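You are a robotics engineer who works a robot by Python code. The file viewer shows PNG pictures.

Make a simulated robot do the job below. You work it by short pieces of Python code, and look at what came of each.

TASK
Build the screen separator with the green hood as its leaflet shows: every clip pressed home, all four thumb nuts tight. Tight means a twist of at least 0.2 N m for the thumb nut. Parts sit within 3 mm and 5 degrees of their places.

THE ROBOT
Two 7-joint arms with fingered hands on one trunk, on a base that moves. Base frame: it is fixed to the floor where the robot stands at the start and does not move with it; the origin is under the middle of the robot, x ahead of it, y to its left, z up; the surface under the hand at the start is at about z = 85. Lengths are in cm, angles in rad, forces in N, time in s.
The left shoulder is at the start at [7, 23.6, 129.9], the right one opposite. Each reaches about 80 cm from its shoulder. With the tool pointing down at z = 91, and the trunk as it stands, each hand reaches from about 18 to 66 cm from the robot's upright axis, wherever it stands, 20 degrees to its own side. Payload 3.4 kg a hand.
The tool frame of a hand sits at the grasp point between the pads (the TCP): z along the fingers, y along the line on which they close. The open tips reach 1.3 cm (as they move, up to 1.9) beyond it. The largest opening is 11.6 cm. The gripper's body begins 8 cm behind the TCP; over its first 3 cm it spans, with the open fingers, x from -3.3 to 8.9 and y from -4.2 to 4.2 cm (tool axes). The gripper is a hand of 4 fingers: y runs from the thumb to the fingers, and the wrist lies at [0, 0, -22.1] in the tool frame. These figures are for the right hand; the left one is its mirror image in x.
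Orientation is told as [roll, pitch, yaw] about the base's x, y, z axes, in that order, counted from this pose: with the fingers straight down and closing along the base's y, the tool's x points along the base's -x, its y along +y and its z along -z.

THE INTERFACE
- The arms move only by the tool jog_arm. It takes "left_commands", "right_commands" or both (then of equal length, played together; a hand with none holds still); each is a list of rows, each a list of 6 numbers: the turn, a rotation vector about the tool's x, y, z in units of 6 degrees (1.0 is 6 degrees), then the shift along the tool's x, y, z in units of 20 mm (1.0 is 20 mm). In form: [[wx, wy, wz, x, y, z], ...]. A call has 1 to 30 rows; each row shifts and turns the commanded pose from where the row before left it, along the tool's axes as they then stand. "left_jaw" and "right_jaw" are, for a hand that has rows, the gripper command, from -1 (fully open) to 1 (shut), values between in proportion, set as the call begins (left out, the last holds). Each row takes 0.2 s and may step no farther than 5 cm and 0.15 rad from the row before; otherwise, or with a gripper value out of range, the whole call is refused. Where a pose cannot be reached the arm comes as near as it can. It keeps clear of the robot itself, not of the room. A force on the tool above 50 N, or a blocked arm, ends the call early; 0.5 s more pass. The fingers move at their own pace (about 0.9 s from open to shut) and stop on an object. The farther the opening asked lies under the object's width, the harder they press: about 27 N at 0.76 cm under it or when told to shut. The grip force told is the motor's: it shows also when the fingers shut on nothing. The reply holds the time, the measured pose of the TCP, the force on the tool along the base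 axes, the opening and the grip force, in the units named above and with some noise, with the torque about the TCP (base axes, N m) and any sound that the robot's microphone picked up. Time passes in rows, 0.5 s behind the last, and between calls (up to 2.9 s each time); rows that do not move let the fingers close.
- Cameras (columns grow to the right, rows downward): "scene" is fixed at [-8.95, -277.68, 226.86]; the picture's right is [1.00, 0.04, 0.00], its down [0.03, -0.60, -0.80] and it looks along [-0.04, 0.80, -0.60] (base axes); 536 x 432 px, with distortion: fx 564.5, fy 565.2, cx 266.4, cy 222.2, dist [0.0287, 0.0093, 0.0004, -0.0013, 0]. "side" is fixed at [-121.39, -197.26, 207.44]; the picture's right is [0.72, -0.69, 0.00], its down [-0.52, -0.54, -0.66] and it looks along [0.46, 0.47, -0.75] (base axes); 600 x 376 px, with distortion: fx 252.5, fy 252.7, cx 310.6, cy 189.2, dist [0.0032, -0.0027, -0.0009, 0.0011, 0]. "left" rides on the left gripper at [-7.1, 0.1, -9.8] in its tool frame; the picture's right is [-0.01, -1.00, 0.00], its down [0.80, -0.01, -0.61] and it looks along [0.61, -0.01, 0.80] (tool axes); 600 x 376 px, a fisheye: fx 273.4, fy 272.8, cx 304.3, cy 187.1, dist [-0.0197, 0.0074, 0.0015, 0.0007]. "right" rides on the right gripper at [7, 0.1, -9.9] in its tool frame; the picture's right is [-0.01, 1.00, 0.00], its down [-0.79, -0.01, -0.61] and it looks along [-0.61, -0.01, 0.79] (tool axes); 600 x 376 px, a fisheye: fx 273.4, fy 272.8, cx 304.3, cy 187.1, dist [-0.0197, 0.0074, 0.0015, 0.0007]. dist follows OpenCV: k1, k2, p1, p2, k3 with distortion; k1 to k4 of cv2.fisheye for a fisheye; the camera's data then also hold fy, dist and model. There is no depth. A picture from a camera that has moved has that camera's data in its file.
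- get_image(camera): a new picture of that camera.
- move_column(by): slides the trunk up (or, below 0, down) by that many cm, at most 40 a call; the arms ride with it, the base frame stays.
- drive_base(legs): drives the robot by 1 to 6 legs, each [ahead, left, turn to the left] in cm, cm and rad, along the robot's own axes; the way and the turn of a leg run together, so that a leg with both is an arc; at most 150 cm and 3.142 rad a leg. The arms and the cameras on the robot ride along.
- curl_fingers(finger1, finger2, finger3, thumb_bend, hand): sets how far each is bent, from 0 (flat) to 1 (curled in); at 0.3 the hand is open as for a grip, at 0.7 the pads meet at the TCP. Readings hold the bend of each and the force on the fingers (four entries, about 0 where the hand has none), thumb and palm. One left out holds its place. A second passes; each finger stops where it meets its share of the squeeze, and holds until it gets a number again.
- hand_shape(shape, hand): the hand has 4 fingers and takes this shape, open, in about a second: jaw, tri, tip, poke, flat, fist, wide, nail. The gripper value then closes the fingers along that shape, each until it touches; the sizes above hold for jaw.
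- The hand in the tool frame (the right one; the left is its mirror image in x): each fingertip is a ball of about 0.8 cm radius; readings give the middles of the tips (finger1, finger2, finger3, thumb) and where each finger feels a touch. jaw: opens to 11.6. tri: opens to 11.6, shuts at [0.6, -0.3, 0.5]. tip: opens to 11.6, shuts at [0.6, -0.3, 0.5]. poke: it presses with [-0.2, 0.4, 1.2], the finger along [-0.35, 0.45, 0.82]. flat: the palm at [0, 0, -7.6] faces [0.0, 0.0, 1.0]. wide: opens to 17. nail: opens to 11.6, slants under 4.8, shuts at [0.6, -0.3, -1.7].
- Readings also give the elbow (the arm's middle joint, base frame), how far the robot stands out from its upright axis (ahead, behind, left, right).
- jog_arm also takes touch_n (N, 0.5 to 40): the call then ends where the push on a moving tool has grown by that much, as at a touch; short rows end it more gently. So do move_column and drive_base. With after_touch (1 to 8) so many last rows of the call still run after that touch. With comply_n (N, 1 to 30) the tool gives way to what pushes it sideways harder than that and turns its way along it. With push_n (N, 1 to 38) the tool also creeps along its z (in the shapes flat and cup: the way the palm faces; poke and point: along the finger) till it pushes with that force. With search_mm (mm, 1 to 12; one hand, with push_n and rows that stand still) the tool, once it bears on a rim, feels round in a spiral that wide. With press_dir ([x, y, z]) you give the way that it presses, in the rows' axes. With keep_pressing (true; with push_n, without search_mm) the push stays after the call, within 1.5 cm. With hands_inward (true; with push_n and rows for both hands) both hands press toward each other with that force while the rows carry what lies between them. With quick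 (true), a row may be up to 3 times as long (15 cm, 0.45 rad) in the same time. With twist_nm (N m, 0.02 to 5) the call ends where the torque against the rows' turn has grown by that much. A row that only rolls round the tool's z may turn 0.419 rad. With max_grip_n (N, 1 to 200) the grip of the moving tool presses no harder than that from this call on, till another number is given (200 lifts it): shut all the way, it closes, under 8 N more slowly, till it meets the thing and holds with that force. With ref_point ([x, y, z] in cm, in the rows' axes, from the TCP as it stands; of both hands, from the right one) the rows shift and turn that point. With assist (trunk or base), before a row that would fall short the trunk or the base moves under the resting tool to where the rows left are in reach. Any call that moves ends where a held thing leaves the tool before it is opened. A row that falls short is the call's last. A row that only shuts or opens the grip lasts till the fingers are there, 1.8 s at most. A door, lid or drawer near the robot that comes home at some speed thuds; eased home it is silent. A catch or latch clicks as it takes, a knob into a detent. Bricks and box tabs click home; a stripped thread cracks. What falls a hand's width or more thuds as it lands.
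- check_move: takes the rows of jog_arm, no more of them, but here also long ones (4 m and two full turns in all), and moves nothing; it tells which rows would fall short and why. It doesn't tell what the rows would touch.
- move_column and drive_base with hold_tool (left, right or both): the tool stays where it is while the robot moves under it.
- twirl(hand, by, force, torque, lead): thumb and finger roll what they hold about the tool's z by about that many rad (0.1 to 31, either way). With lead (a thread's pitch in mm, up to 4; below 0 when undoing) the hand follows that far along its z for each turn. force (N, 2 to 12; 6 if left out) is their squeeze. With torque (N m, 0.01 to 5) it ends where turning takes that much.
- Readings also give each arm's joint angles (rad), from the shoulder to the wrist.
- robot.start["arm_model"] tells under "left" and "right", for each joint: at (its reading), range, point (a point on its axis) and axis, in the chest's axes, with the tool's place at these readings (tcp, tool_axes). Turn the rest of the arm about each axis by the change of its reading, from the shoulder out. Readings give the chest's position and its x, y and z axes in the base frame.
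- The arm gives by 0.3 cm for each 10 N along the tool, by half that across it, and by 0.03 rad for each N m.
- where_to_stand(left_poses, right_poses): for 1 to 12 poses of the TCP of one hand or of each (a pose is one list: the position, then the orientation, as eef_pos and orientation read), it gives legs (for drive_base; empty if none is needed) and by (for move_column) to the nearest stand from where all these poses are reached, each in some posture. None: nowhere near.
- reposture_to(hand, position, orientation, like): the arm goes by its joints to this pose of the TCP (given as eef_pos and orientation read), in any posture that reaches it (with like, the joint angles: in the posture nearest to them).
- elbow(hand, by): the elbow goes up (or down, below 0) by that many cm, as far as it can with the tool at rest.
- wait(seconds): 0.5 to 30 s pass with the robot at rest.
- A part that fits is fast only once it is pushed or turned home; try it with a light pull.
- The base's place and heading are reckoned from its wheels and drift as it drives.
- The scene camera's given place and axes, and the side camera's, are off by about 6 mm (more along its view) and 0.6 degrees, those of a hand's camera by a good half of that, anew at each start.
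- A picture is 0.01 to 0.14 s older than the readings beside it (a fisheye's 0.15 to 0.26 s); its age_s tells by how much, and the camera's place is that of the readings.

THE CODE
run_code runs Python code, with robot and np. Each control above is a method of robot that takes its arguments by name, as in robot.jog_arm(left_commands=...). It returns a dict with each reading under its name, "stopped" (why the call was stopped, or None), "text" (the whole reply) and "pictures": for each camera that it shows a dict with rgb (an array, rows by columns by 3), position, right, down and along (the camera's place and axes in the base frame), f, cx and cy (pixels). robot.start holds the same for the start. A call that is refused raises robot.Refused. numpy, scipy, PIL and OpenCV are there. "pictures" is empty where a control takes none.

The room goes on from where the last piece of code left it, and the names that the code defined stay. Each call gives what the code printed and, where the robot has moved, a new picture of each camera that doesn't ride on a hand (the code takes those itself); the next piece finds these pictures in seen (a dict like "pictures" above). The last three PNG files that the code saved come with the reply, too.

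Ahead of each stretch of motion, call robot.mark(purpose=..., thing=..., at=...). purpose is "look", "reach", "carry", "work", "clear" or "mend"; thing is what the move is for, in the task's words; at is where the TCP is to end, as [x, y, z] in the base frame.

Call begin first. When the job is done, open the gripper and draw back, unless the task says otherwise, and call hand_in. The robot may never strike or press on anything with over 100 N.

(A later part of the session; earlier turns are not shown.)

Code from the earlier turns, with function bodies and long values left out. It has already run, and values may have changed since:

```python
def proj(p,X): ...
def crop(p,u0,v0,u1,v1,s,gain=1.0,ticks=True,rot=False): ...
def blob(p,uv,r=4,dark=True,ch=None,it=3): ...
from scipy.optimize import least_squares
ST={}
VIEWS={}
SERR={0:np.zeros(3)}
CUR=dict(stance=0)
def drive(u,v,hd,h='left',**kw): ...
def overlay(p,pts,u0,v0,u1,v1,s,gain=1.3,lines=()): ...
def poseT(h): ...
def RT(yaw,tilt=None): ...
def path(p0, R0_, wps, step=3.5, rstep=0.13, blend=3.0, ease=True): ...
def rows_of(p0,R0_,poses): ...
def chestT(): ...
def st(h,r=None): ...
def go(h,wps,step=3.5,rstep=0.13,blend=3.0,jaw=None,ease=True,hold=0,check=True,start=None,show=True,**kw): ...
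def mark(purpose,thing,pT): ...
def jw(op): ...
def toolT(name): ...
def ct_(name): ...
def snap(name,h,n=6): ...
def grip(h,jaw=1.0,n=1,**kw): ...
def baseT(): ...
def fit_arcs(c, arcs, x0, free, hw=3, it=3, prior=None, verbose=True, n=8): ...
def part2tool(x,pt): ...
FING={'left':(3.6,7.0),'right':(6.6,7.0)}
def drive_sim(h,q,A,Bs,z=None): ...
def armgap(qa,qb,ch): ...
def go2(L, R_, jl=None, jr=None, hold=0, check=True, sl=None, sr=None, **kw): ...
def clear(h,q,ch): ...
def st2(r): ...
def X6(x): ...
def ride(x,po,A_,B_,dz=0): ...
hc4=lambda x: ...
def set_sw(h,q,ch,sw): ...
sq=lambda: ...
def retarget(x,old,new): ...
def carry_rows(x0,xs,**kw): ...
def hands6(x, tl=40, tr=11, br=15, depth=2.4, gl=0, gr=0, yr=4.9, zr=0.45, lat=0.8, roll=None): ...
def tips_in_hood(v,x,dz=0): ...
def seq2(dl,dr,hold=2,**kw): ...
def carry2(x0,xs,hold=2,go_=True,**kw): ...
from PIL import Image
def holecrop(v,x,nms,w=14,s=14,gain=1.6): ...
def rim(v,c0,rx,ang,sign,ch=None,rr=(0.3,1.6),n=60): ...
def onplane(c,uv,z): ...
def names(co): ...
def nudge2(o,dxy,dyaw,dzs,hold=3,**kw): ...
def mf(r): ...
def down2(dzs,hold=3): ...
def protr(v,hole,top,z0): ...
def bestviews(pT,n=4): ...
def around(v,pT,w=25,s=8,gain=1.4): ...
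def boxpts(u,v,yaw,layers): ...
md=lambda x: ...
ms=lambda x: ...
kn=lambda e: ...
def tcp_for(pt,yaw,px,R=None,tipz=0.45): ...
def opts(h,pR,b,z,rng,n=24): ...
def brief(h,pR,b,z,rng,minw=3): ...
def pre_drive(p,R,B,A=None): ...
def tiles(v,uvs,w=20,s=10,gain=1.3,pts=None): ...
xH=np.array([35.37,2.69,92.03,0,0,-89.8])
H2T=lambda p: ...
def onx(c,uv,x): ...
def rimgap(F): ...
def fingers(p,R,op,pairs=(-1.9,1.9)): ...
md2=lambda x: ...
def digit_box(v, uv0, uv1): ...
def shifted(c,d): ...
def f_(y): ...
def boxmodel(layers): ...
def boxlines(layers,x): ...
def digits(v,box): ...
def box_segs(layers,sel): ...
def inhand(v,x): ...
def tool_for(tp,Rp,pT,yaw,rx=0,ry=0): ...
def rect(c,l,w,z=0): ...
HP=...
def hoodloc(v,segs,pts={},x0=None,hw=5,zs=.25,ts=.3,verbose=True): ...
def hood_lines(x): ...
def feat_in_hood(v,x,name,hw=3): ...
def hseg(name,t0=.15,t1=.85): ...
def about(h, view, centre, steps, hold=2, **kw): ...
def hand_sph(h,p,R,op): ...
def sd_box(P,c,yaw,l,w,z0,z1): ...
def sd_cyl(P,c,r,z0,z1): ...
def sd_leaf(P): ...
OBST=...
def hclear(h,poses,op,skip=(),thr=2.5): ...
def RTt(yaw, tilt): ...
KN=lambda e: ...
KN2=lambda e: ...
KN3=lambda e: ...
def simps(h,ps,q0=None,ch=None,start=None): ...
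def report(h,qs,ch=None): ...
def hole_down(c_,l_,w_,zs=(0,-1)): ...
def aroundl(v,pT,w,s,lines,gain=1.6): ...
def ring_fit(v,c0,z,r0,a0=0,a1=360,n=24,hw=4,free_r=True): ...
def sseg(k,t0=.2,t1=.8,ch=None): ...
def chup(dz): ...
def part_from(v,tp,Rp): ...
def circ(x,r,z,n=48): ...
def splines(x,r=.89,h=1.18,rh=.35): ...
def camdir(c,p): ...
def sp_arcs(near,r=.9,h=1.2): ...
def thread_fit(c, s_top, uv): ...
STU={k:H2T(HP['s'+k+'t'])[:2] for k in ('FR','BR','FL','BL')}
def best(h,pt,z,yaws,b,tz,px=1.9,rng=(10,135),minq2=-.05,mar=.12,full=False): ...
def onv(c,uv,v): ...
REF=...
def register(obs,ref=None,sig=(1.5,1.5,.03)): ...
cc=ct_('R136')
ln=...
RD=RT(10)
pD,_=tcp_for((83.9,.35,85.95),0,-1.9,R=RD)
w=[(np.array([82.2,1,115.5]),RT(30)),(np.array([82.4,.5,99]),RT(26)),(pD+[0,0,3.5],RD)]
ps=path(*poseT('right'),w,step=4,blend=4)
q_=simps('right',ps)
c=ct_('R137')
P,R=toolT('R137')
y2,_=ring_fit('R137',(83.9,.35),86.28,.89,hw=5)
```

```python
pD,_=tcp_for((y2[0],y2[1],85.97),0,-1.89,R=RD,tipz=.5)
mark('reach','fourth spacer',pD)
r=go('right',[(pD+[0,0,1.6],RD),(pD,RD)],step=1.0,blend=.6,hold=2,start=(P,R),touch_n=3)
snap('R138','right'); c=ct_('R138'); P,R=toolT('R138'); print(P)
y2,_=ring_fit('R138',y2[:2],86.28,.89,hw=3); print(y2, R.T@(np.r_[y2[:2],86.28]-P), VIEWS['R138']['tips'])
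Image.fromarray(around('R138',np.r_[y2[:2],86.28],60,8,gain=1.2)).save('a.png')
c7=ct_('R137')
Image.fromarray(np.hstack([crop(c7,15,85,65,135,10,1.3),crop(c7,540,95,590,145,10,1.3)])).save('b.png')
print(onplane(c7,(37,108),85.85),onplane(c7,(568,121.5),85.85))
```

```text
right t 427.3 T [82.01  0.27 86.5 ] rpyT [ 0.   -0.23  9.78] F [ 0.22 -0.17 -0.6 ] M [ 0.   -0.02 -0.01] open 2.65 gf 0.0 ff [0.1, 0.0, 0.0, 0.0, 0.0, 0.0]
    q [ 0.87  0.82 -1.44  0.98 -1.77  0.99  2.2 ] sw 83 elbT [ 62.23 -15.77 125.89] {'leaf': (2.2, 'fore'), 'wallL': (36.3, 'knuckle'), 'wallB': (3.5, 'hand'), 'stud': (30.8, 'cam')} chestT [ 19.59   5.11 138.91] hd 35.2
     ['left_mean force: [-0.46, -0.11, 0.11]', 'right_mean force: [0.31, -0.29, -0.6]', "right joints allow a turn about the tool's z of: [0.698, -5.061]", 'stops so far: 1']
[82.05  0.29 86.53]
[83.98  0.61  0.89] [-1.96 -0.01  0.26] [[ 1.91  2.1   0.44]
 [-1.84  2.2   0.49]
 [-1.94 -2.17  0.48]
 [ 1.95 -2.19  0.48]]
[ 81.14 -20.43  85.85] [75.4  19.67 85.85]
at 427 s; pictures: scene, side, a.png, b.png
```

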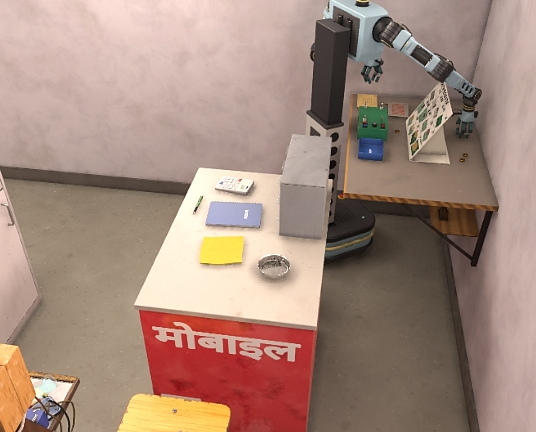

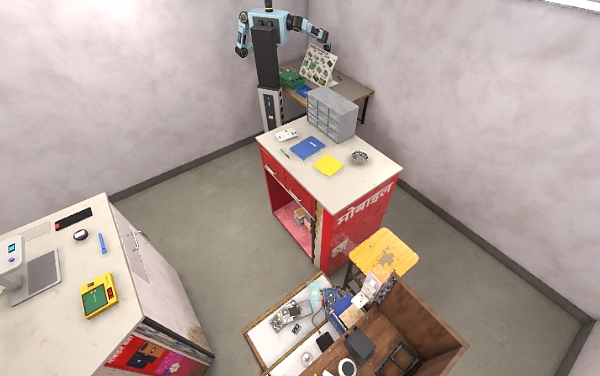

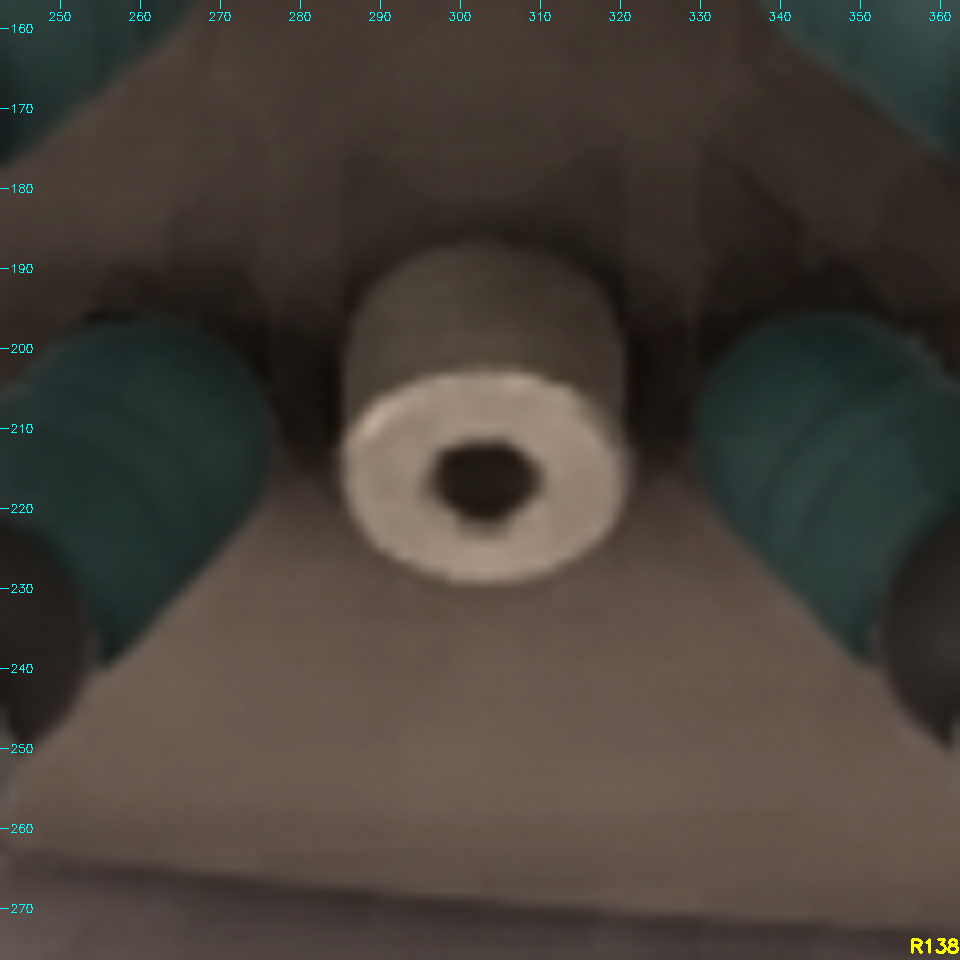

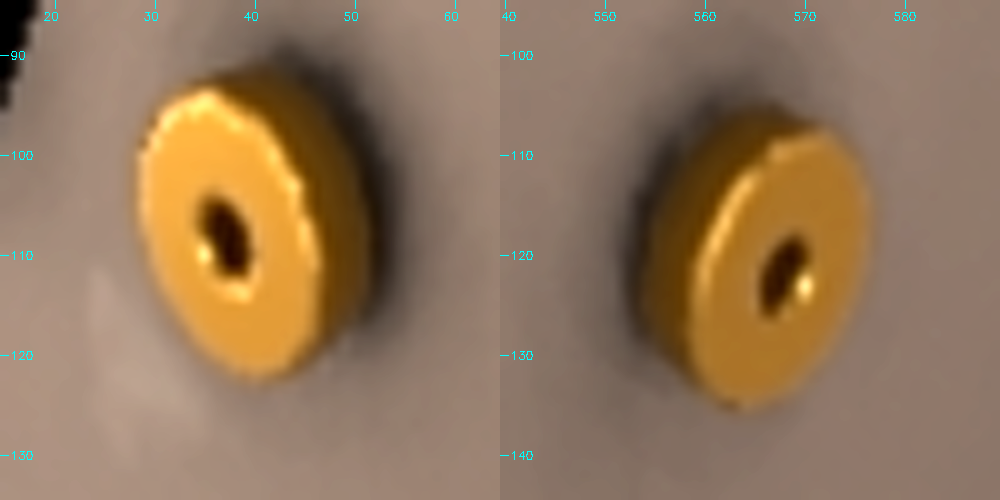

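```python
r=grip('right',jw(0.6),n=2,max_grip_n=27)
snap('R139','right'); c=ct_('R139'); P,R=toolT('R139')
xs0=np.r_[P+R@[-1.93,0,.15],0,0,0]
xs,_=fit_arcs(c,sp_arcs(camdir(c,xs0[:3])),xs0,[0,1],hw=3); SPD_IN=R.T@(xs[:3]-P); print(SPD_IN)
xs2,_=fit_arcs(c,sp_arcs(camdir(c,xs0[:3])),xs,[0,1,2],hw=2); print(R.T@(xs2[:3]-P))
Image.fromarray(overlay(c,{},265,175,340,245,12,gain=1.2,lines=splines(xs,.9,1.2))).save('a.png')
up=[(np.array([82.4,.5,99]),RT(26)),(np.array([82.2,1,115.5]),RT(30)),(np.array([62,3.5,115.5]),RT(40))]
for k in STU:
    ps=up+[(np.r_[STU[k],104]+[4,0,0],RT(60)),(np.r_[STU[k],97],RT(90)),(np.r_[STU[k],95],RT(180)),(np.r_[STU[k],95],RT(270)),(np.r_[STU[k],95],RT(350))]
    print(k,robot.check_move(right_commands=rows_of(P,R,ps))['text'].split('\n')[0][:420])
```

```text
right t 428.9 T [82.    0.29 86.51] rpyT [ 0.06 -0.23  9.78] F [ 0.52 -0.13  1.3 ] M [-0.    0.02  0.  ] open 0.9 gf 11.2 ff [0.0, 10.3, 10.1, 0.0, 0.0, 0.0]
    q [ 0.87  0.82 -1.44  0.98 -1.77  0.99  2.2 ] sw 83 elbT [ 62.23 -15.77 125.89] {'leaf': (2.2, 'fore'), 'wallL': (36.3, 'knuckle'), 'wallB': (3.5, 'hand'), 'stud': (30.8, 'cam')} chestT [ 19.59   5.11 138.91] hd 35.2
     ['left_mean force: [-0.18, -0.03, 0.13]', 'right_mean force: [0.02, -0.07, 0.06]', 'right_touch: [-, [-1.85, 1.0, 0.39], [-1.78, -0.71, 0.44], -]', "right joints allow a turn about the tool's z of: [0.698, -5.061]", 'stops so far: 1']
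    tips [[1.87, 0.47, 0.18], [-1.89, 1.54, 0.41], [-1.89, -1.22, 0.35], [1.96, -0.56, 0.18]]
fit [83.972, 0.811, 86.397, 0.0, 0.0, 0.0] res [-0.33, 0.76, 0.18, -0.05, 0.24] sd [0.21, 0.59, 0.28, 0.14, 0.16]
[-1.98  0.17  0.15]
fit [83.882, 0.803, 86.496, 0.0, 0.0, 0.0] res [-0.28, 0.76, 0.25, -0.25, 0.04] sd [0.17, 0.6, 0.34, 0.12, 0.13]
[-1.89  0.18  0.05]
FR right hand would fall short: row 4, 5, 6, 7, 8 (row 4: joint 4 at its end (1 is at the shoulder); short by 26.4 cm and 0.297 rad; another posture of the arm reaches the last pose; with assist the robot looks for a place from which the rows are in reach)
BR right hand would fall short: row 4, 5, 6, 7, 8 (row 4: joint 4 at its end (1 is at the shoulder); short by 18.7 cm and 0.279 rad; the last pose is in reach with the trunk moved by -55.0 cm; with assist the robot looks for a place from which the rows are in reach)
FL right hand would fall short: row 4, 5, 6 (row 4: joint 4 at its end (1 is at the shoulder); short by 23.6 cm and 0.262 rad; another posture of the arm reaches the last pose; with assist the robot looks for a place from which the rows are in reach)
BL right hand would fall short: row 4 (row 4: joint 4 at its end (1 is at the shoulder); short by 11.4 cm and 0.175 rad; another posture of the arm reaches the last pose; with assist the robot looks for a place from which the rows are in reach)
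at 429 s; pictures: scene, side, a.png
```

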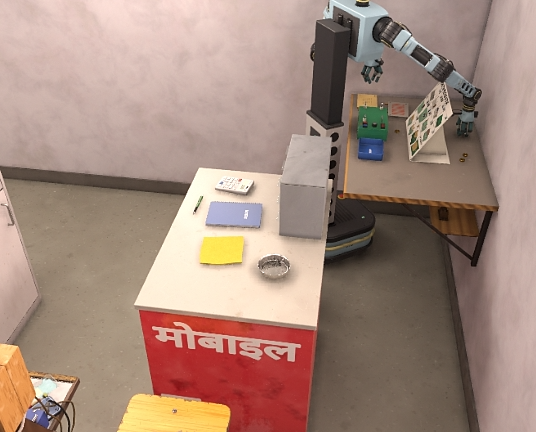

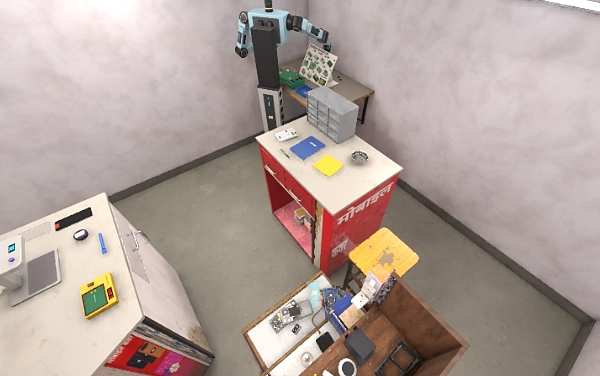

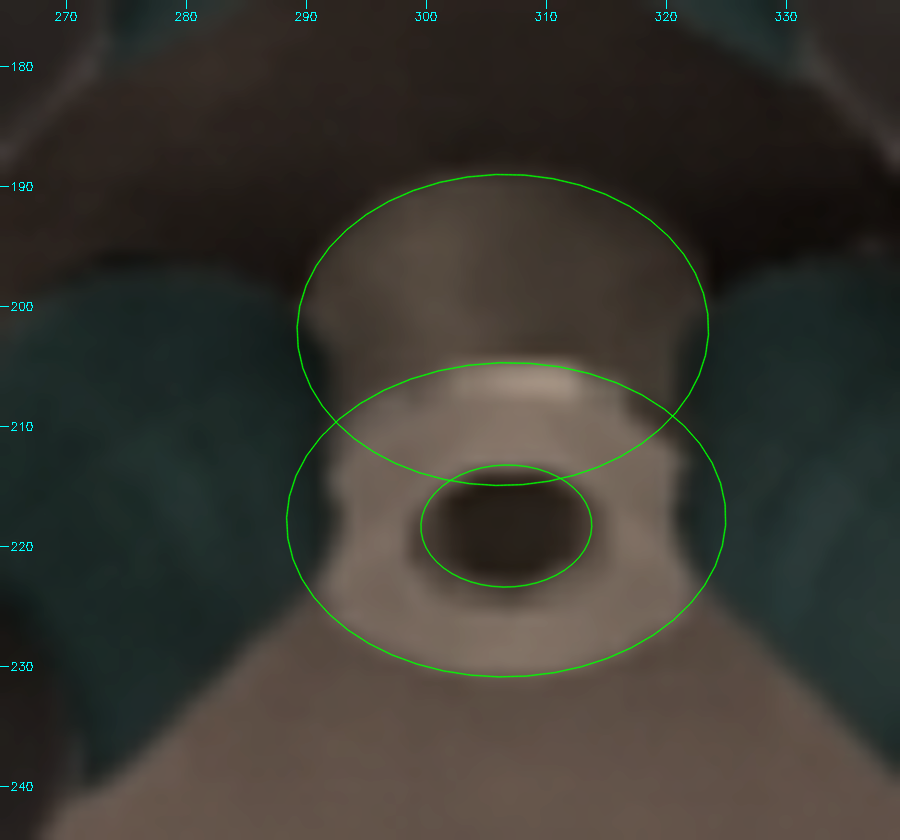

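```python
SPD_IN=np.array([-1.92,.17,.08])
for yaw in (10,20,30,45,200):
    RS=RT(yaw); p_=H2T(HP['oBR'])+[0,0,1.2]-RS@SPD_IN; print(yaw,hclear('right',[(p_,RS)],2.4,skip=('sBR','hood')), best('right',p_[:2],96,(yaw,),(5.3,-5.8,0),138.9,px=0,full=True))
pS=H2T(HP['sBRt'])+[0,0,2.1]-RT(20)@SPD_IN
mark('carry','fourth spacer',pS-[0,0,4.6])
w=[(P+[0,0,5],R),(np.array([82.4,.5,99]),RT(26)),(np.array([82.2,1,116]),RT(30)),(np.array([63.5,4.5,116]),RT(38))]
ps=path(P,R,w,step=4,blend=4); q_=simps('right',ps,start=(P,R)); report('right',q_); print([ (clear('right',q,chestT())['leaf'][0],clear('right',q,chestT())['wallB'][0]) for q in q_])
r=go('right',w,step=4,blend=4,hold=0,start=(P,R))
if min(ST['right_finger forces'][1:3])>5:
    N=(5.3,-5.8,0)
    drive_sim('right',np.array(ST['right_joint angles']),baseT(),[N])
    r=drive(*N,h='right'); st('left'); print(r['stopped'])
    snap('R140','right'); snap('L140','left')
    Image.fromarray(ct_('R140')['rgb']).resize((1200,752)).save('a.png')
    Image.fromarray(ct_('L140')['rgb']).resize((1200,752)).save('b.png')
```

```text
10 {'disp': 0.18, 'knob': 0.04} (15.9, 10, 135, array([ 0.6 ,  0.28, -1.28,  1.77, -2.48,  1.68,  2.69]))
20 {'disp': 0.26, 'knob': -0.12} (15.5, 20, 135, array([ 0.6 ,  0.29, -1.27,  1.78, -2.48,  1.68,  2.51]))
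30 {'disp': 0.41, 'sFR': 2.49, 'knob': 0.11} (15.2, 30, 135, array([ 0.6 ,  0.3 , -1.26,  1.78, -2.48,  1.68,  2.33]))
45 {'disp': -0.3, 'sFR': 1.73, 'knob': 0.86} (14.8, 45, 60, array([ 1.63,  0.07, -2.3 ,  1.78, -1.69,  0.85,  2.52]))
200 {'disp': 0.55} (11.8, 200, 135, array([ 0.65,  0.2 , -1.24,  1.61, -2.47,  1.66, -0.71]))
right [1.28, 1.31, -1.28, 2.3, -1.63, 1.62, 2.5] sw 94 {'wallL': (32.2, 'knuckle'), 'leaf': (2.5, 'cam')} margin 0.21 j4 minq2 0.87 minq4 1.07
[(3.5, 3.5), (4.8, 3.5), (3.4, 3.2), (2.5, 2.6), (3.2, 2.5), (5.6, 2.4), (8.2, 2.4), (9.3, 2.7), (8.1, 4.5), (5.5, 7.8), (3.6, 11.5), (3.5, 15.2), (3.6, 18.9), (4.3, 20.7)]
right t 432.3 T [ 63.49   4.44 115.94] rpyT [-0.34 -0.06 38.32] F [-0.02 -0.61  0.4 ] M [-0.01 -0.    0.  ] open 0.96 gf 11.7 ff [0.1, 10.1, 10.2, 0.0, 0.0, 0.1]
    q [ 1.29  1.31 -1.3   2.31 -1.62  1.63  2.5 ] sw 94 elbT [ 61.22 -25.99 136.46] {'leaf': (4.3, 'tip'), 'wallL': (32.2, 'knuckle'), 'wallB': (20.8, 'knuckle'), 'stud': (28.2, 'tip')} chestT [ 19.56   5.21 138.61] hd 35.2
     ['right_touch: [-, [-1.98, 1.01, 0.4], [-1.81, -0.75, 0.37], -]', "right joints allow a turn about the tool's z of: [0.524, -5.411]", 'stops so far: 1']
  drive gap [np.float64(13.7), np.float64(11.0), np.float64(8.6), np.float64(6.6), np.float64(5.2), np.float64(4.3), np.float64(4.1), np.float64(4.3)] {'leaf': (4.4, 'tip'), 'wallL': (32.3, 'knuckle'), 'wallB': (21.1, 'knuckle'), 'stud': (24.1, 'tip')}
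leg [-16.91  -6.29  -0.61]
right t 435.2 T [ 41.14 -31.79 116.03] rpyT [-0.17  0.23  3.71] F [0.46 0.36 0.  ] M [-0.02 -0.01 -0.01] open 0.96 gf 12.3 ff [0.0, 10.3, 10.2, 0.0, 0.0, 0.0]
    q [ 1.29  1.31 -1.29  2.31 -1.62  1.63  2.5 ] sw 94 elbT [ 22.02 -55.25 136.79] {'leaf': (24.1, 'tip'), 'wallL': (66.7, 'upper'), 'wallB': (44.5, 'hand'), 'stud': (30.5, 'tip')} chestT [  5.44  -6.14 138.56] hd 0.5
     ['right_touch: [-, [-1.92, 1.01, 0.43], [-1.86, -0.69, 0.38], -]', 'stops so far: 1']
odo [4.74, -5.48, -0.122] stance 17
left t 435.2 T [ 30.67   6.45 100.01] rpyT [  0.    -6.02 -89.17] F [-0.11 -0.72 -1.  ] M [ 0.   -0.01 -0.01] open 3.02 gf 0.0 ff [0.0, 0.0, 0.1, 0.0, 0.0, 0.0]
    q [-0.3   0.33 -0.48  2.4   0.24 -1.91  0.66] sw 170 elbT [  6.65  25.16 112.58] {'leaf': (23.9, 'knuckle'), 'wallL': (11.3, 'elbow'), 'wallB': (53.2, 'knuckle'), 'stud': (3.6, 'tip')} chestT [  5.44  -6.14 138.56] hd 0.5
None
at 435 s; pictures: scene, side, a.png, b.png
```

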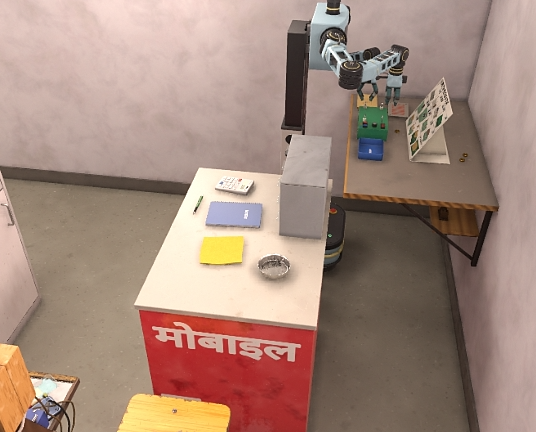

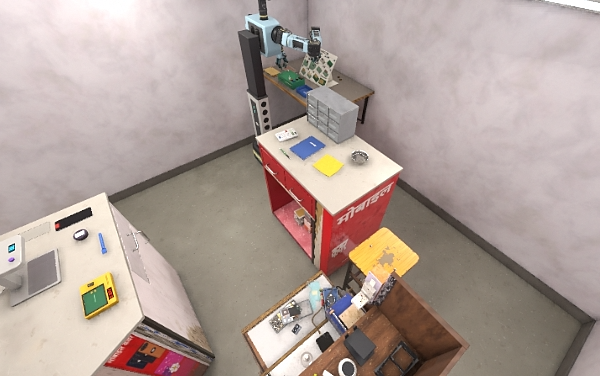

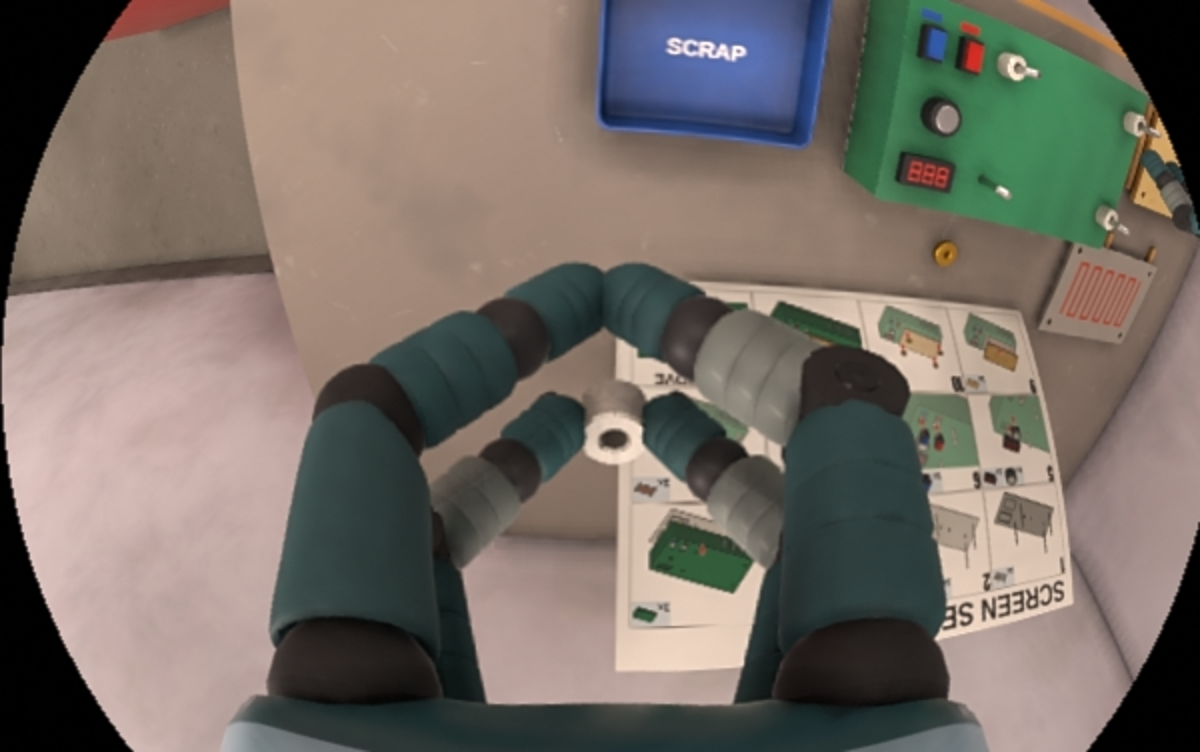

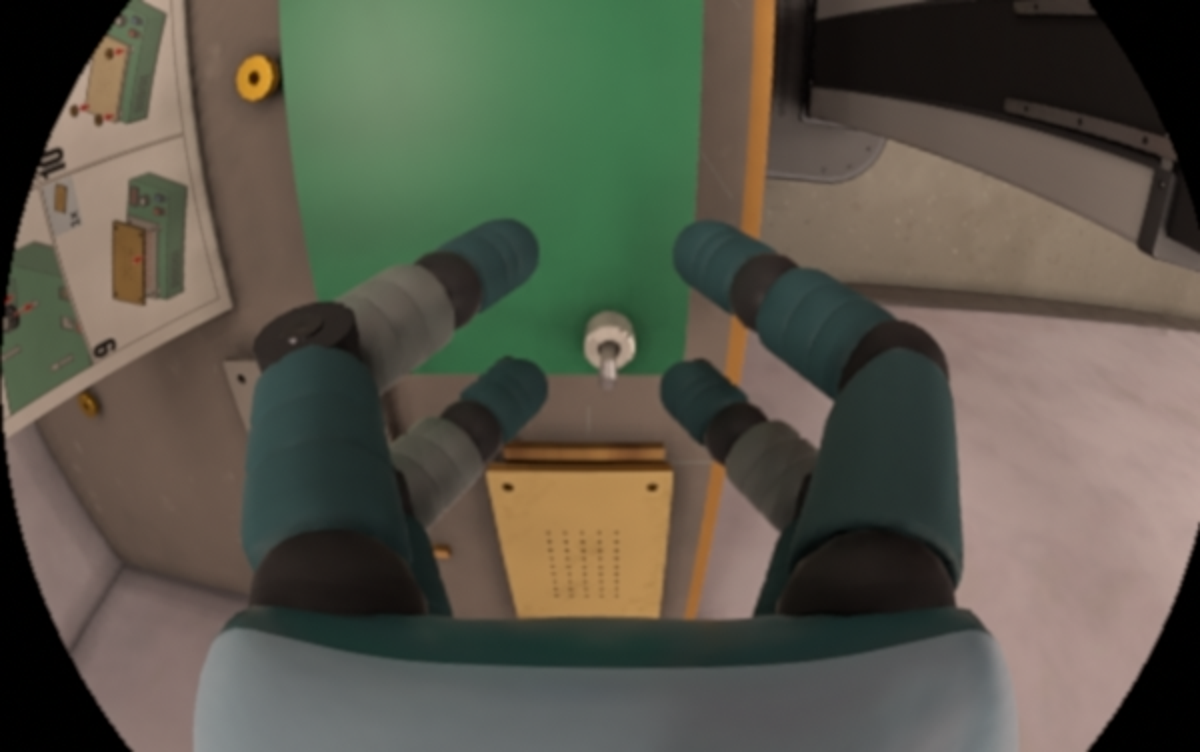

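```python
xH[:]=[35.47,2.56,92.03,0,0,-89.5]
REF['nutA']=(48.74,-1.32,85.85); 
for k in ('FR','BR','FL','BL'): REF['s'+k+'t']=tuple(part2tool(xH,HP['s'+k+'t']))
cl,cr=ct_('L140'),ct_('R140')
o={'L140':{'gBR':blob(cl,(254,243.5),3.5),'gFR':blob(cl,(326,243.5),3.5),'hBR':blob(cl,(120.7,189.5),2.5),'nutA':blob(cl,(127,39),4)},'R140':{'nutA':blob(cr,(473,126.5),2.5),'hFR':blob(cr,(540,126),2),'hBR':blob(cr,(525,161),2),'hBL':blob(cr,(560,167.5),2)}}
register(o)
print(hoodloc('L140',[('back',.25,.6),('front',.25,.6),('left',.15,.25)],hw=5))
print(hoodloc('R140',[('back',.3,.9),('front',.4,.9),('right',.15,.85)],hw=3))
```

```text
SERR [0.1973, -0.5141, 0.0094] res [0.1, -0.0, -0.1, -0.1, 0.6, 0.4, 0.5, 0.3, -0.7, 0.2, -0.6, 0.2, -0.7, 0.1, -0.8, -0.1, 0.0, -0.1, -0.1] base [ 5.65 -5.74 -0.15]
L140 hood [35.42, 2.12, 92.11, 0.02, 0.01, -89.5] d [-0.05, -0.44, 0.08, 0.02, 0.01, 0.0] seg [-0.0, 0.0, 0.1] pts []
[ 35.42   2.12  92.11   0.02   0.01 -89.5 ]
R140 hood [35.35, 2.73, 92.05, 0.01, 0.01, -89.45] d [-0.12, 0.17, 0.02, 0.01, 0.01, 0.05] seg [0.0, -0.0, -0.0] pts []
[ 35.35   2.73  92.05   0.01   0.01 -89.45]
at 435 s; pictures: none, as the robot has not moved
```

```python
RH,tH=X6(xH); H2T=lambda p:RH@np.array(p,float)+tH
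c6=ct_('R136')
Image.fromarray(crop(c6,390,0,530,135,8,1.2)).save('a.png')
for uv in ((472,29),(477,34),(470,38),(503,70),(507.5,74),(501.5,79.5)): print(uv,onplane(c6,uv,85.88).round(2))
for k,uv in dict(FR=(445.5,8.5),BR=(401.5,58),FL=(505.5,85.5),BL=(467,127)).items(): print(k,onplane(c6,uv,86.25).round(2))
c0_=ct_('L130'); print(onplane(c0_,(191,192),85.88),onplane(c0_,(222,273),85.88),onplane(c0_,(222,281),85.88))
```

```text
(472, 29) [42.86 20.95 85.88]
(477, 34) [42.72 22.21 85.88]
(470, 38) [44.23 21.72 85.88]
(503, 70) [42.81 30.81 85.88]
(507.5, 74) [42.48 32.16 85.88]
(501.5, 79.5) [44.19 31.94 85.88]
FR [44.13 15.24 86.25]
BR [55.04 15.08 86.25]
FL [44.32 33.23 86.25]
BL [55.38 33.02 86.25]
[42.4  21.65 85.88] [42.07 30.31 85.88] [42.36 31.6  85.88]
at 435 s; pictures: a.png
```

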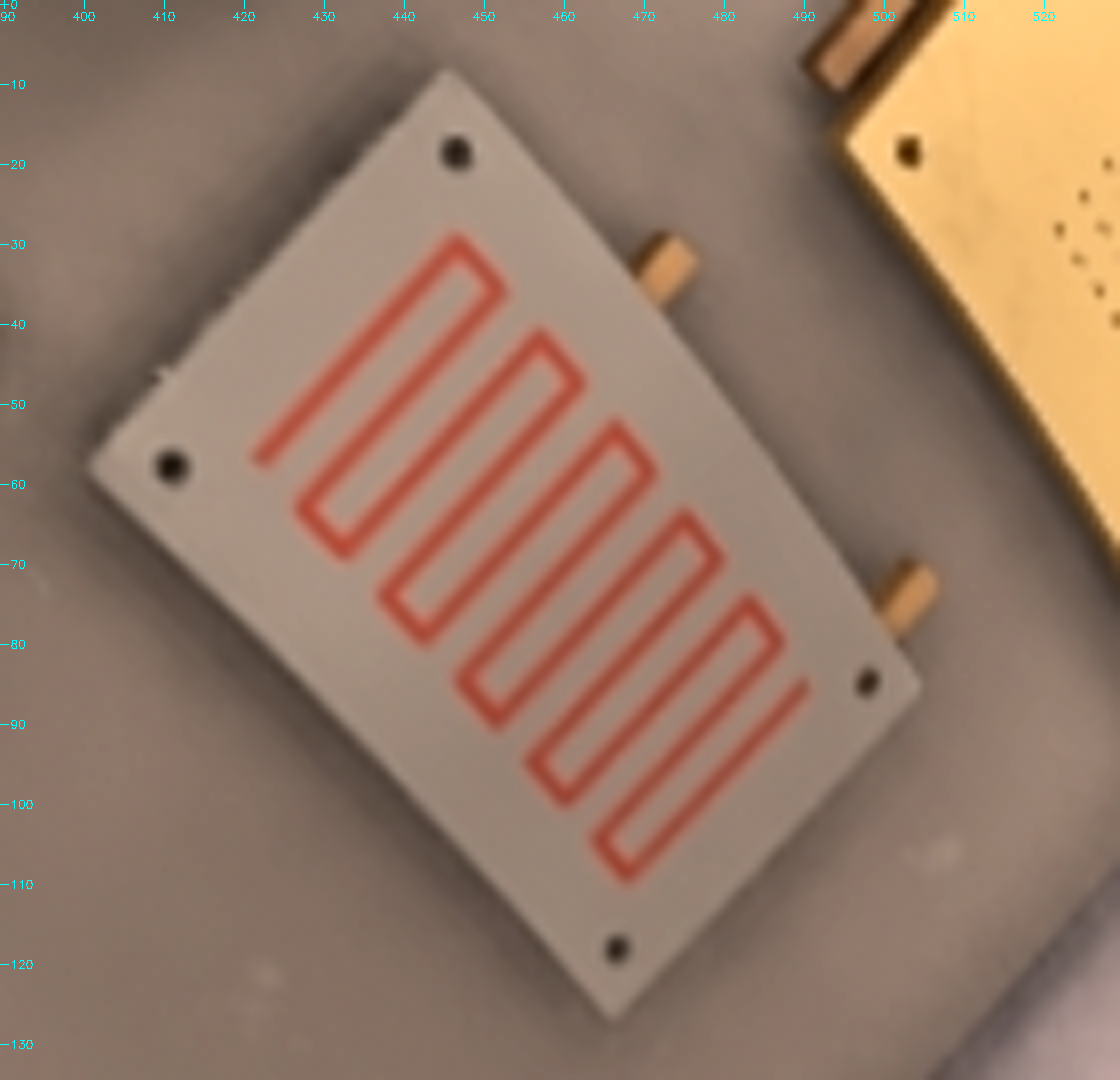

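```python
for k in ('FL','FR','BL','BR'): OBST['s'+k]=('c',H2T(HP['s'+k+'t']),.3,85,95.75)
OBST['hood']=('b',H2T([3.51,0,0]),-89.5,26.02,15,85,92.03); OBST['disp']=('b',H2T([13.125,4.8,0]),-89.5,4.36,2.16,92,92.88); OBST['knob']=('c',H2T([13.12,.55,0]),1.27,92,93.65)
OBST['red']=('b',H2T([11.5,-4.21,0]),.5,2.33,1.54,92,93.15); OBST['blue']=('b',H2T([14.695,-4.21,0]),.5,2.33,1.54,92,93.15)
PL,RL=poseT('left'); PRr,RRr=poseT('right')
RHt=RT(-91.2); pHt=np.array([49.79,24.02,86.5])+RHt@[-2.57,0,0]; print(pHt)
RS=RT(200); pS=H2T(HP['sBRt'])+[0,0,1.2+1.0]-RS@SPD_IN
wl=[(np.array([42,17,99.8]),RTt(-90,-3)),(pHt+[0,0,7.5],RHt),(pHt+[0,0,5],RHt)]
wr=[(np.array([41.5,-20,107]),RT(100)),(pS+[0,-2,2],RT(192)),(pS,RS)]
Rp_=path(PRr,RRr,wr,step=3.5,rstep=.148); Lp=path(PL,RL,wl,step=2.5); n=max(len(Lp),len(Rp_)); print(len(Lp),len(Rp_))
L2=Lp+[Lp[-1]]*(n-len(Lp)); R2=Rp_+[Rp_[-1]]*(n-len(Rp_))
FING['left']=(7.2,7.6)
ql=simps('left',L2); qr=simps('right',R2); report('left',ql); report('right',qr); print(min(armgap(a,b,chestT()) for a,b in zip(ql,qr)))
print(hclear('right',R2,1.2))
print(robot.check_move(left_commands=rows_of(PL,RL,L2),right_commands=rows_of(PRr,RRr,R2))['text'][:300])
```

```text
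[49.74 21.45 86.5 ]
13 25
left [0.18, 0.4, -0.26, 1.57, 0.43, -1.64, 0.22] sw 150 {'wallL': (8.2, 'elbow'), 'leaf': (6.8, 'tip')} margin 0.08 j6 minq2 0.34 minq4 1.57
right [1.22, 0.23, -1.79, 1.67, -1.96, 1.33, -0.39] sw 95 {'wallL': (40.6, 'knuckle'), 'leaf': (13.0, 'cam')} margin 0.21 j4 minq2 0.23 minq4 1.67
(9.7, 'cam', 'cam')
{'sBR': 1.24}
every row is in reach
left fingertips at the last pose, as now bent (base frame): [[53.7, 14.1, 91.1], [54.3, 17.8, 91.1], [49.9, 18.4, 91.1], [49.4, 14.7, 91.1]]
right fingertips at the last pose, as now bent (base frame): [[42.7, -8.4, 97.7], [39.2, -10.3, 97.5], [38.6, -7.7, 97.5], [42.4, -7.4, 9
at 435 s; pictures: scene, side
```

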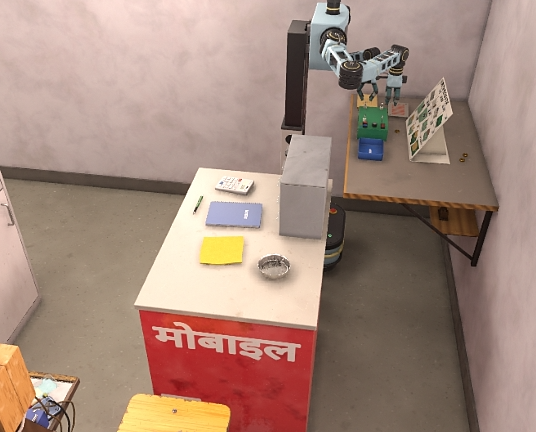

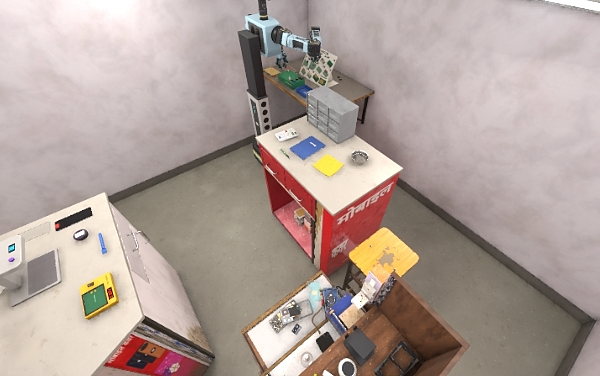

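```python
mark('carry','fourth spacer',pS-[0,0,4.7])
r=go2(L2,R2,jl=1-2*12.4/17,hold=2,check=False)
snap('R141','right'); snap('L141','left'); c=ct_('R141'); P,R=toolT('R141')
xs0=np.r_[P+R@SPD_IN,0,0,0]
pts={k:H2T(HP[k]) for k in ('oBR','sBRt','sFRt','sFLt')}
print({k:proj(c,p).round(1).tolist() for k,p in pts.items()})
Image.fromarray(c['rgb']).resize((1200,752)).save('a.png')
Image.fromarray(overlay(c,pts,265,140,345,290,7,gain=1.3,lines=splines(xs0,.9,1.2))).save('b.png')
Image.fromarray(ct_('L141')['rgb']).resize((1200,752)).save('c.png')
```

```text
left t 441.5 T [49.74 21.51 91.5 ] rpyT [  0.23  -0.11 -91.19] F [0.76 0.39 0.2 ] M [0.01 0.02 0.02] open 12.25 gf 0.1 ff [0.0, 0.0, 0.1, 0.0, 0.1, 0.0]
    q [ 0.18  0.4  -0.26  1.58  0.43 -1.64  0.23] sw 150 elbT [ 19.66  27.68 113.75] {'leaf': (6.9, 'tip'), 'wallL': (8.7, 'elbow'), 'wallB': (32.4, 'tip'), 'stud': (8.3, 'knuckle')} chestT [  5.58  -5.81 138.6 ] hd -0.2
right t 441.5 T [41.77 -4.29 97.91] rpyT [   0.06    0.17 -160.01] F [0.56 0.37 0.2 ] M [0.01 0.   0.01] open 0.95 gf 11.9 ff [0.0, 10.3, 10.2, 0.1, 0.0, 0.0]
    q [ 1.22  0.24 -1.78  1.69 -1.97  1.33 -0.39] sw 96 elbT [ 37.41 -33.27 128.54] {'leaf': (13.2, 'cam'), 'wallL': (40.6, 'knuckle'), 'wallB': (37.6, 'cam'), 'stud': (2.0, 'tip')} chestT [  5.58  -5.81 138.6 ] hd -0.2
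     ['left_mean force: [-0.17, 0.02, 0.04]', 'right_mean force: [0.16, 0.03, 0.11]', 'right_touch: [-, [-1.87, 0.94, 0.36], [-1.76, -0.7, 0.33], -]', "left joints allow a turn about the tool's z of: [3.665, -2.618]", "right joints allow a turn about the tool's z of: [4.014, -2.618]", 'stops so far: 1']
{'oBR': [304.6, 157.8], 'sBRt': [304.6, 192.5], 'sFRt': [266.9, 277.2], 'sFLt': [89.0, 223.6]}
at 442 s; pictures: scene, side, a.png, b.png, c.png
```

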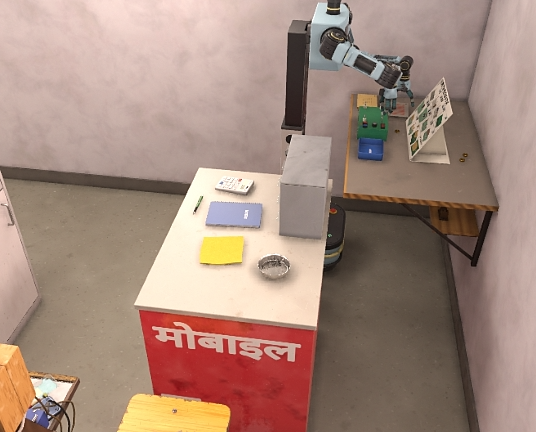

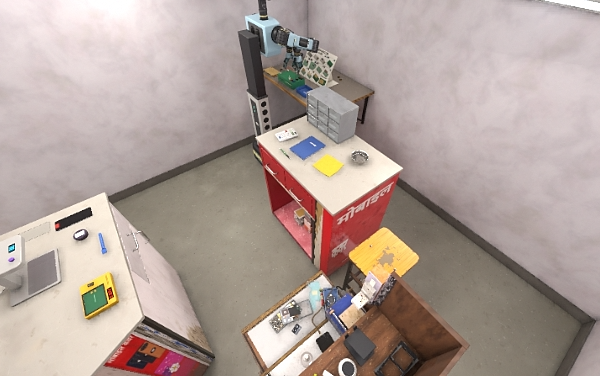

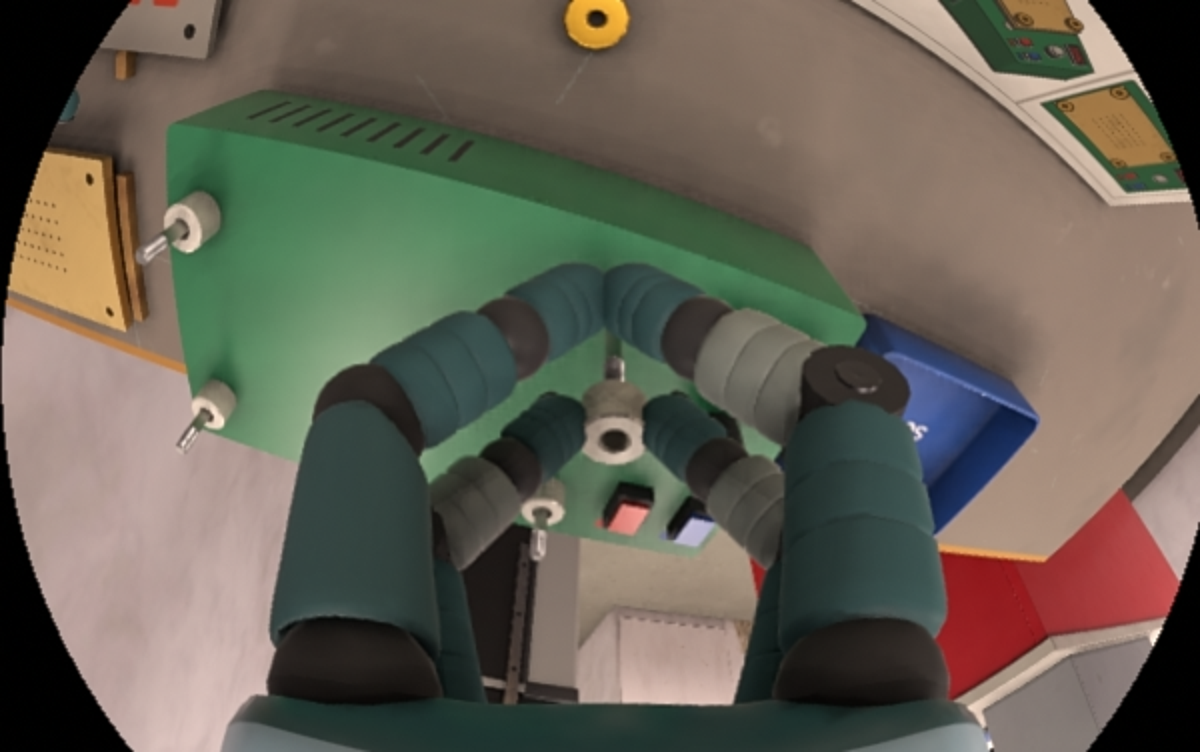

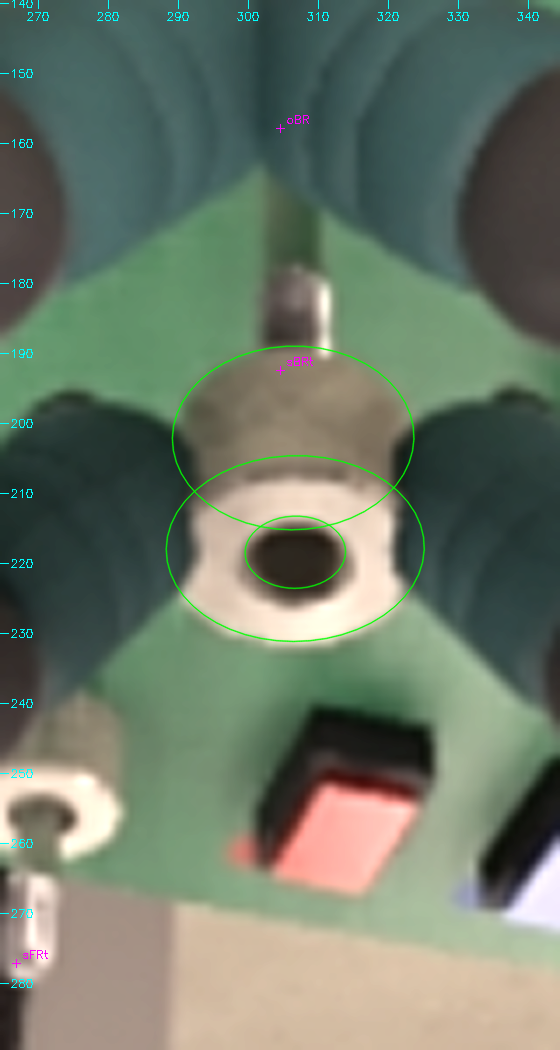

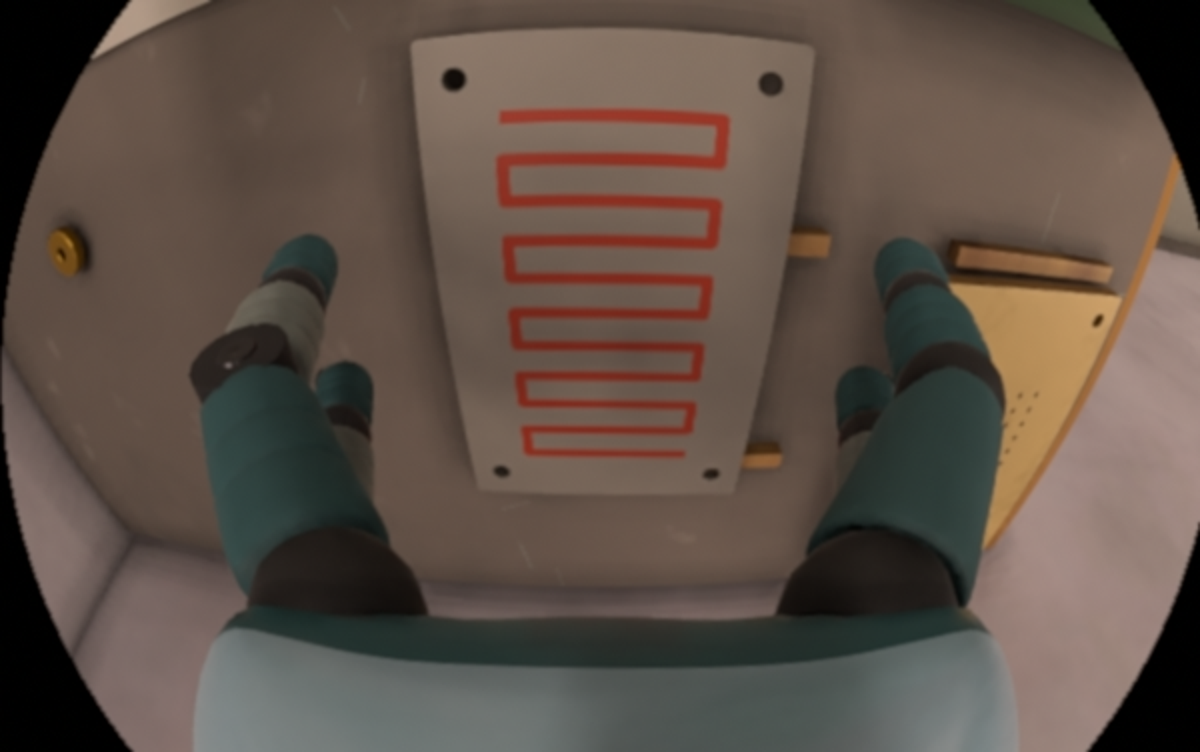

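```python
pts2={k:H2T(HP[k]) for k in ('sBLt','sFRt','sFLt')}
Image.fromarray(np.hstack([overlay(c,pts2,60,110,95,145,12,gain=1.1),overlay(c,pts2,78,200,113,235,12,gain=1.1),overlay(c,pts2,252,252,287,287,12,gain=1.1)])).save('a.png')
xh=hoodloc('R141',[('back',.05,.5),('back',.75,.97),('left',.05,.15),('left',.4,.7),('front',.62,.92)],pts={'sFRt':(268.8,277.3),'sFLt':(91,223.8),'sBLt':(71.5,129.5)},hw=4)
s_top=part2tool(xh,HP['sBRt']); print(s_top)
s2=thread_fit(c,s_top,(307,177.0)); print(s2)
xs,_=fit_arcs(c,sp_arcs(camdir(c,xs0[:3]))  ,xs0,[0,1],hw=2); print(R.T@(xs[:3]-P), s2-xs[:3]+[0,0,1.2])
xs2,_=fit_arcs(c,sp_arcs(camdir(c,xs0[:3]))  ,xs,[0,1,2],hw=2); print(R.T@(xs2[:3]-P))
Image.fromarray(overlay(c,{'t':s_top},275,160,340,240,12,gain=1.1,lines=splines(xs,.9,1.2)+[circ(np.r_[s2,0,0,0],.3,-1.2),circ(np.r_[s2,0,0,0],.3,0)])).save('b.png')
cl=ct_('L141')
PH={'BR':(7.69,4.39,0),'FR':(7.69,-4.39,0),'BL':(-7.69,4.39,0),'FL':(-7.69,-4.39,0)}
def platefit(v,uvs,x0,free=(0,1,2,3,4,5),r=None,prior=None,verbose=True):
    cc=ct_(v); o={k:(blob(cc,uv,(r or {}).get(k,8 if uv[1]<150 else 6)) if r is not False else np.array(uv)) for k,uv in uvs.items()}; x=np.array(x0,float); free=list(free)
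    def res(y):
        z=x.copy(); z[free]=y; return np.concatenate([proj(cc,part2tool(z,PH[k]))-uv for k,uv in o.items()]+[[(z[i]-m)/s*.2 for i,(m,s) in (prior or {}).items()]])
    so=least_squares(res,x[free]); x[free]=so.x
    if verbose: print(v,'plate',x.round(2).tolist(),'res',so.fun.round(2).tolist(),{k:u_.round(1).tolist() for k,u_ in o.items()})
    return x
uv={'BR':(227,39.5),'FR':(385,41.5),'BL':(250.5,235.5),'FL':(355.5,237)}
xp=platefit('L141',uv,[49.8,24,86.25,0,0,-91]); xp=platefit('L141',uv,[49.8,24,86.25,0,0,-91],free=(0,1,2,5))
print([onplane(cl,u_,85.9).round(2) for u_ in ((397,116),(415,117),(414,129),(395,129))],[onplane(cl,u_,xp[2]).round(2) for u_ in ((206,22),(407,23),(238,245),(367,246))])
```

```text
R141 hood [35.41, 2.41, 92.01, -0.02, 0.23, -89.62] d [-0.06, -0.15, -0.02, -0.02, 0.23, -0.12] seg [-0.2, -0.0, -0.2, -0.9, 0.4] pts [-0.1, 0.2, -0.5, 0.8, -0.8, -0.6]
[39.83 -5.25 95.66]
[39.83 -5.26 95.66]
fit [39.973, -5.147, 97.871, 0.0, 0.0, 0.0] res [-0.35, 0.01, 0.33, -0.11, 0.33] sd [0.07, 0.15, 0.54, 0.2, 0.32]
[-1.96  0.18  0.08] [-0.14 -0.12 -1.01]
fit [40.035, -5.126, 97.943, 0.0, 0.0, 0.0] res [-0.36, -0.0, 0.32, -0.26, 0.15] sd [0.09, 0.18, 0.55, 0.21, 0.33]
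[-1.9   0.18  0.01]
L141 plate [49.73, 23.9, 86.31, 0.08, 0.02, -91.43] res [-0.05, -0.12, -0.02, 0.06, 0.2, 0.04, -0.13, 0.02] {'BR': [226.5, 39.4], 'FR': [385.0, 41.5], 'BL': [250.4, 235.3], 'FL': [355.3, 236.5]}
L141 plate [49.73, 23.9, 86.31, 0.0, 0.0, -91.42] res [-0.07, -0.12, -0.01, 0.07, 0.22, -0.02, -0.13, 0.05] {'BR': [226.5, 39.4], 'FR': [385.0, 41.5], 'BL': [250.4, 235.3], 'FL': [355.3, 236.5]}
[array([43.76, 21.08, 85.9 ]), array([42.49, 21.08, 85.9 ]), array([42.4 , 21.95, 85.9 ]), array([43.76, 22.02, 85.9 ])] [array([55.03, 14.92, 86.31]), array([43.93, 15.07, 86.31]), array([55.65, 32.8 , 86.31]), array([44.3 , 33.  , 86.31])]
at 442 s; pictures: a.png, b.png
```

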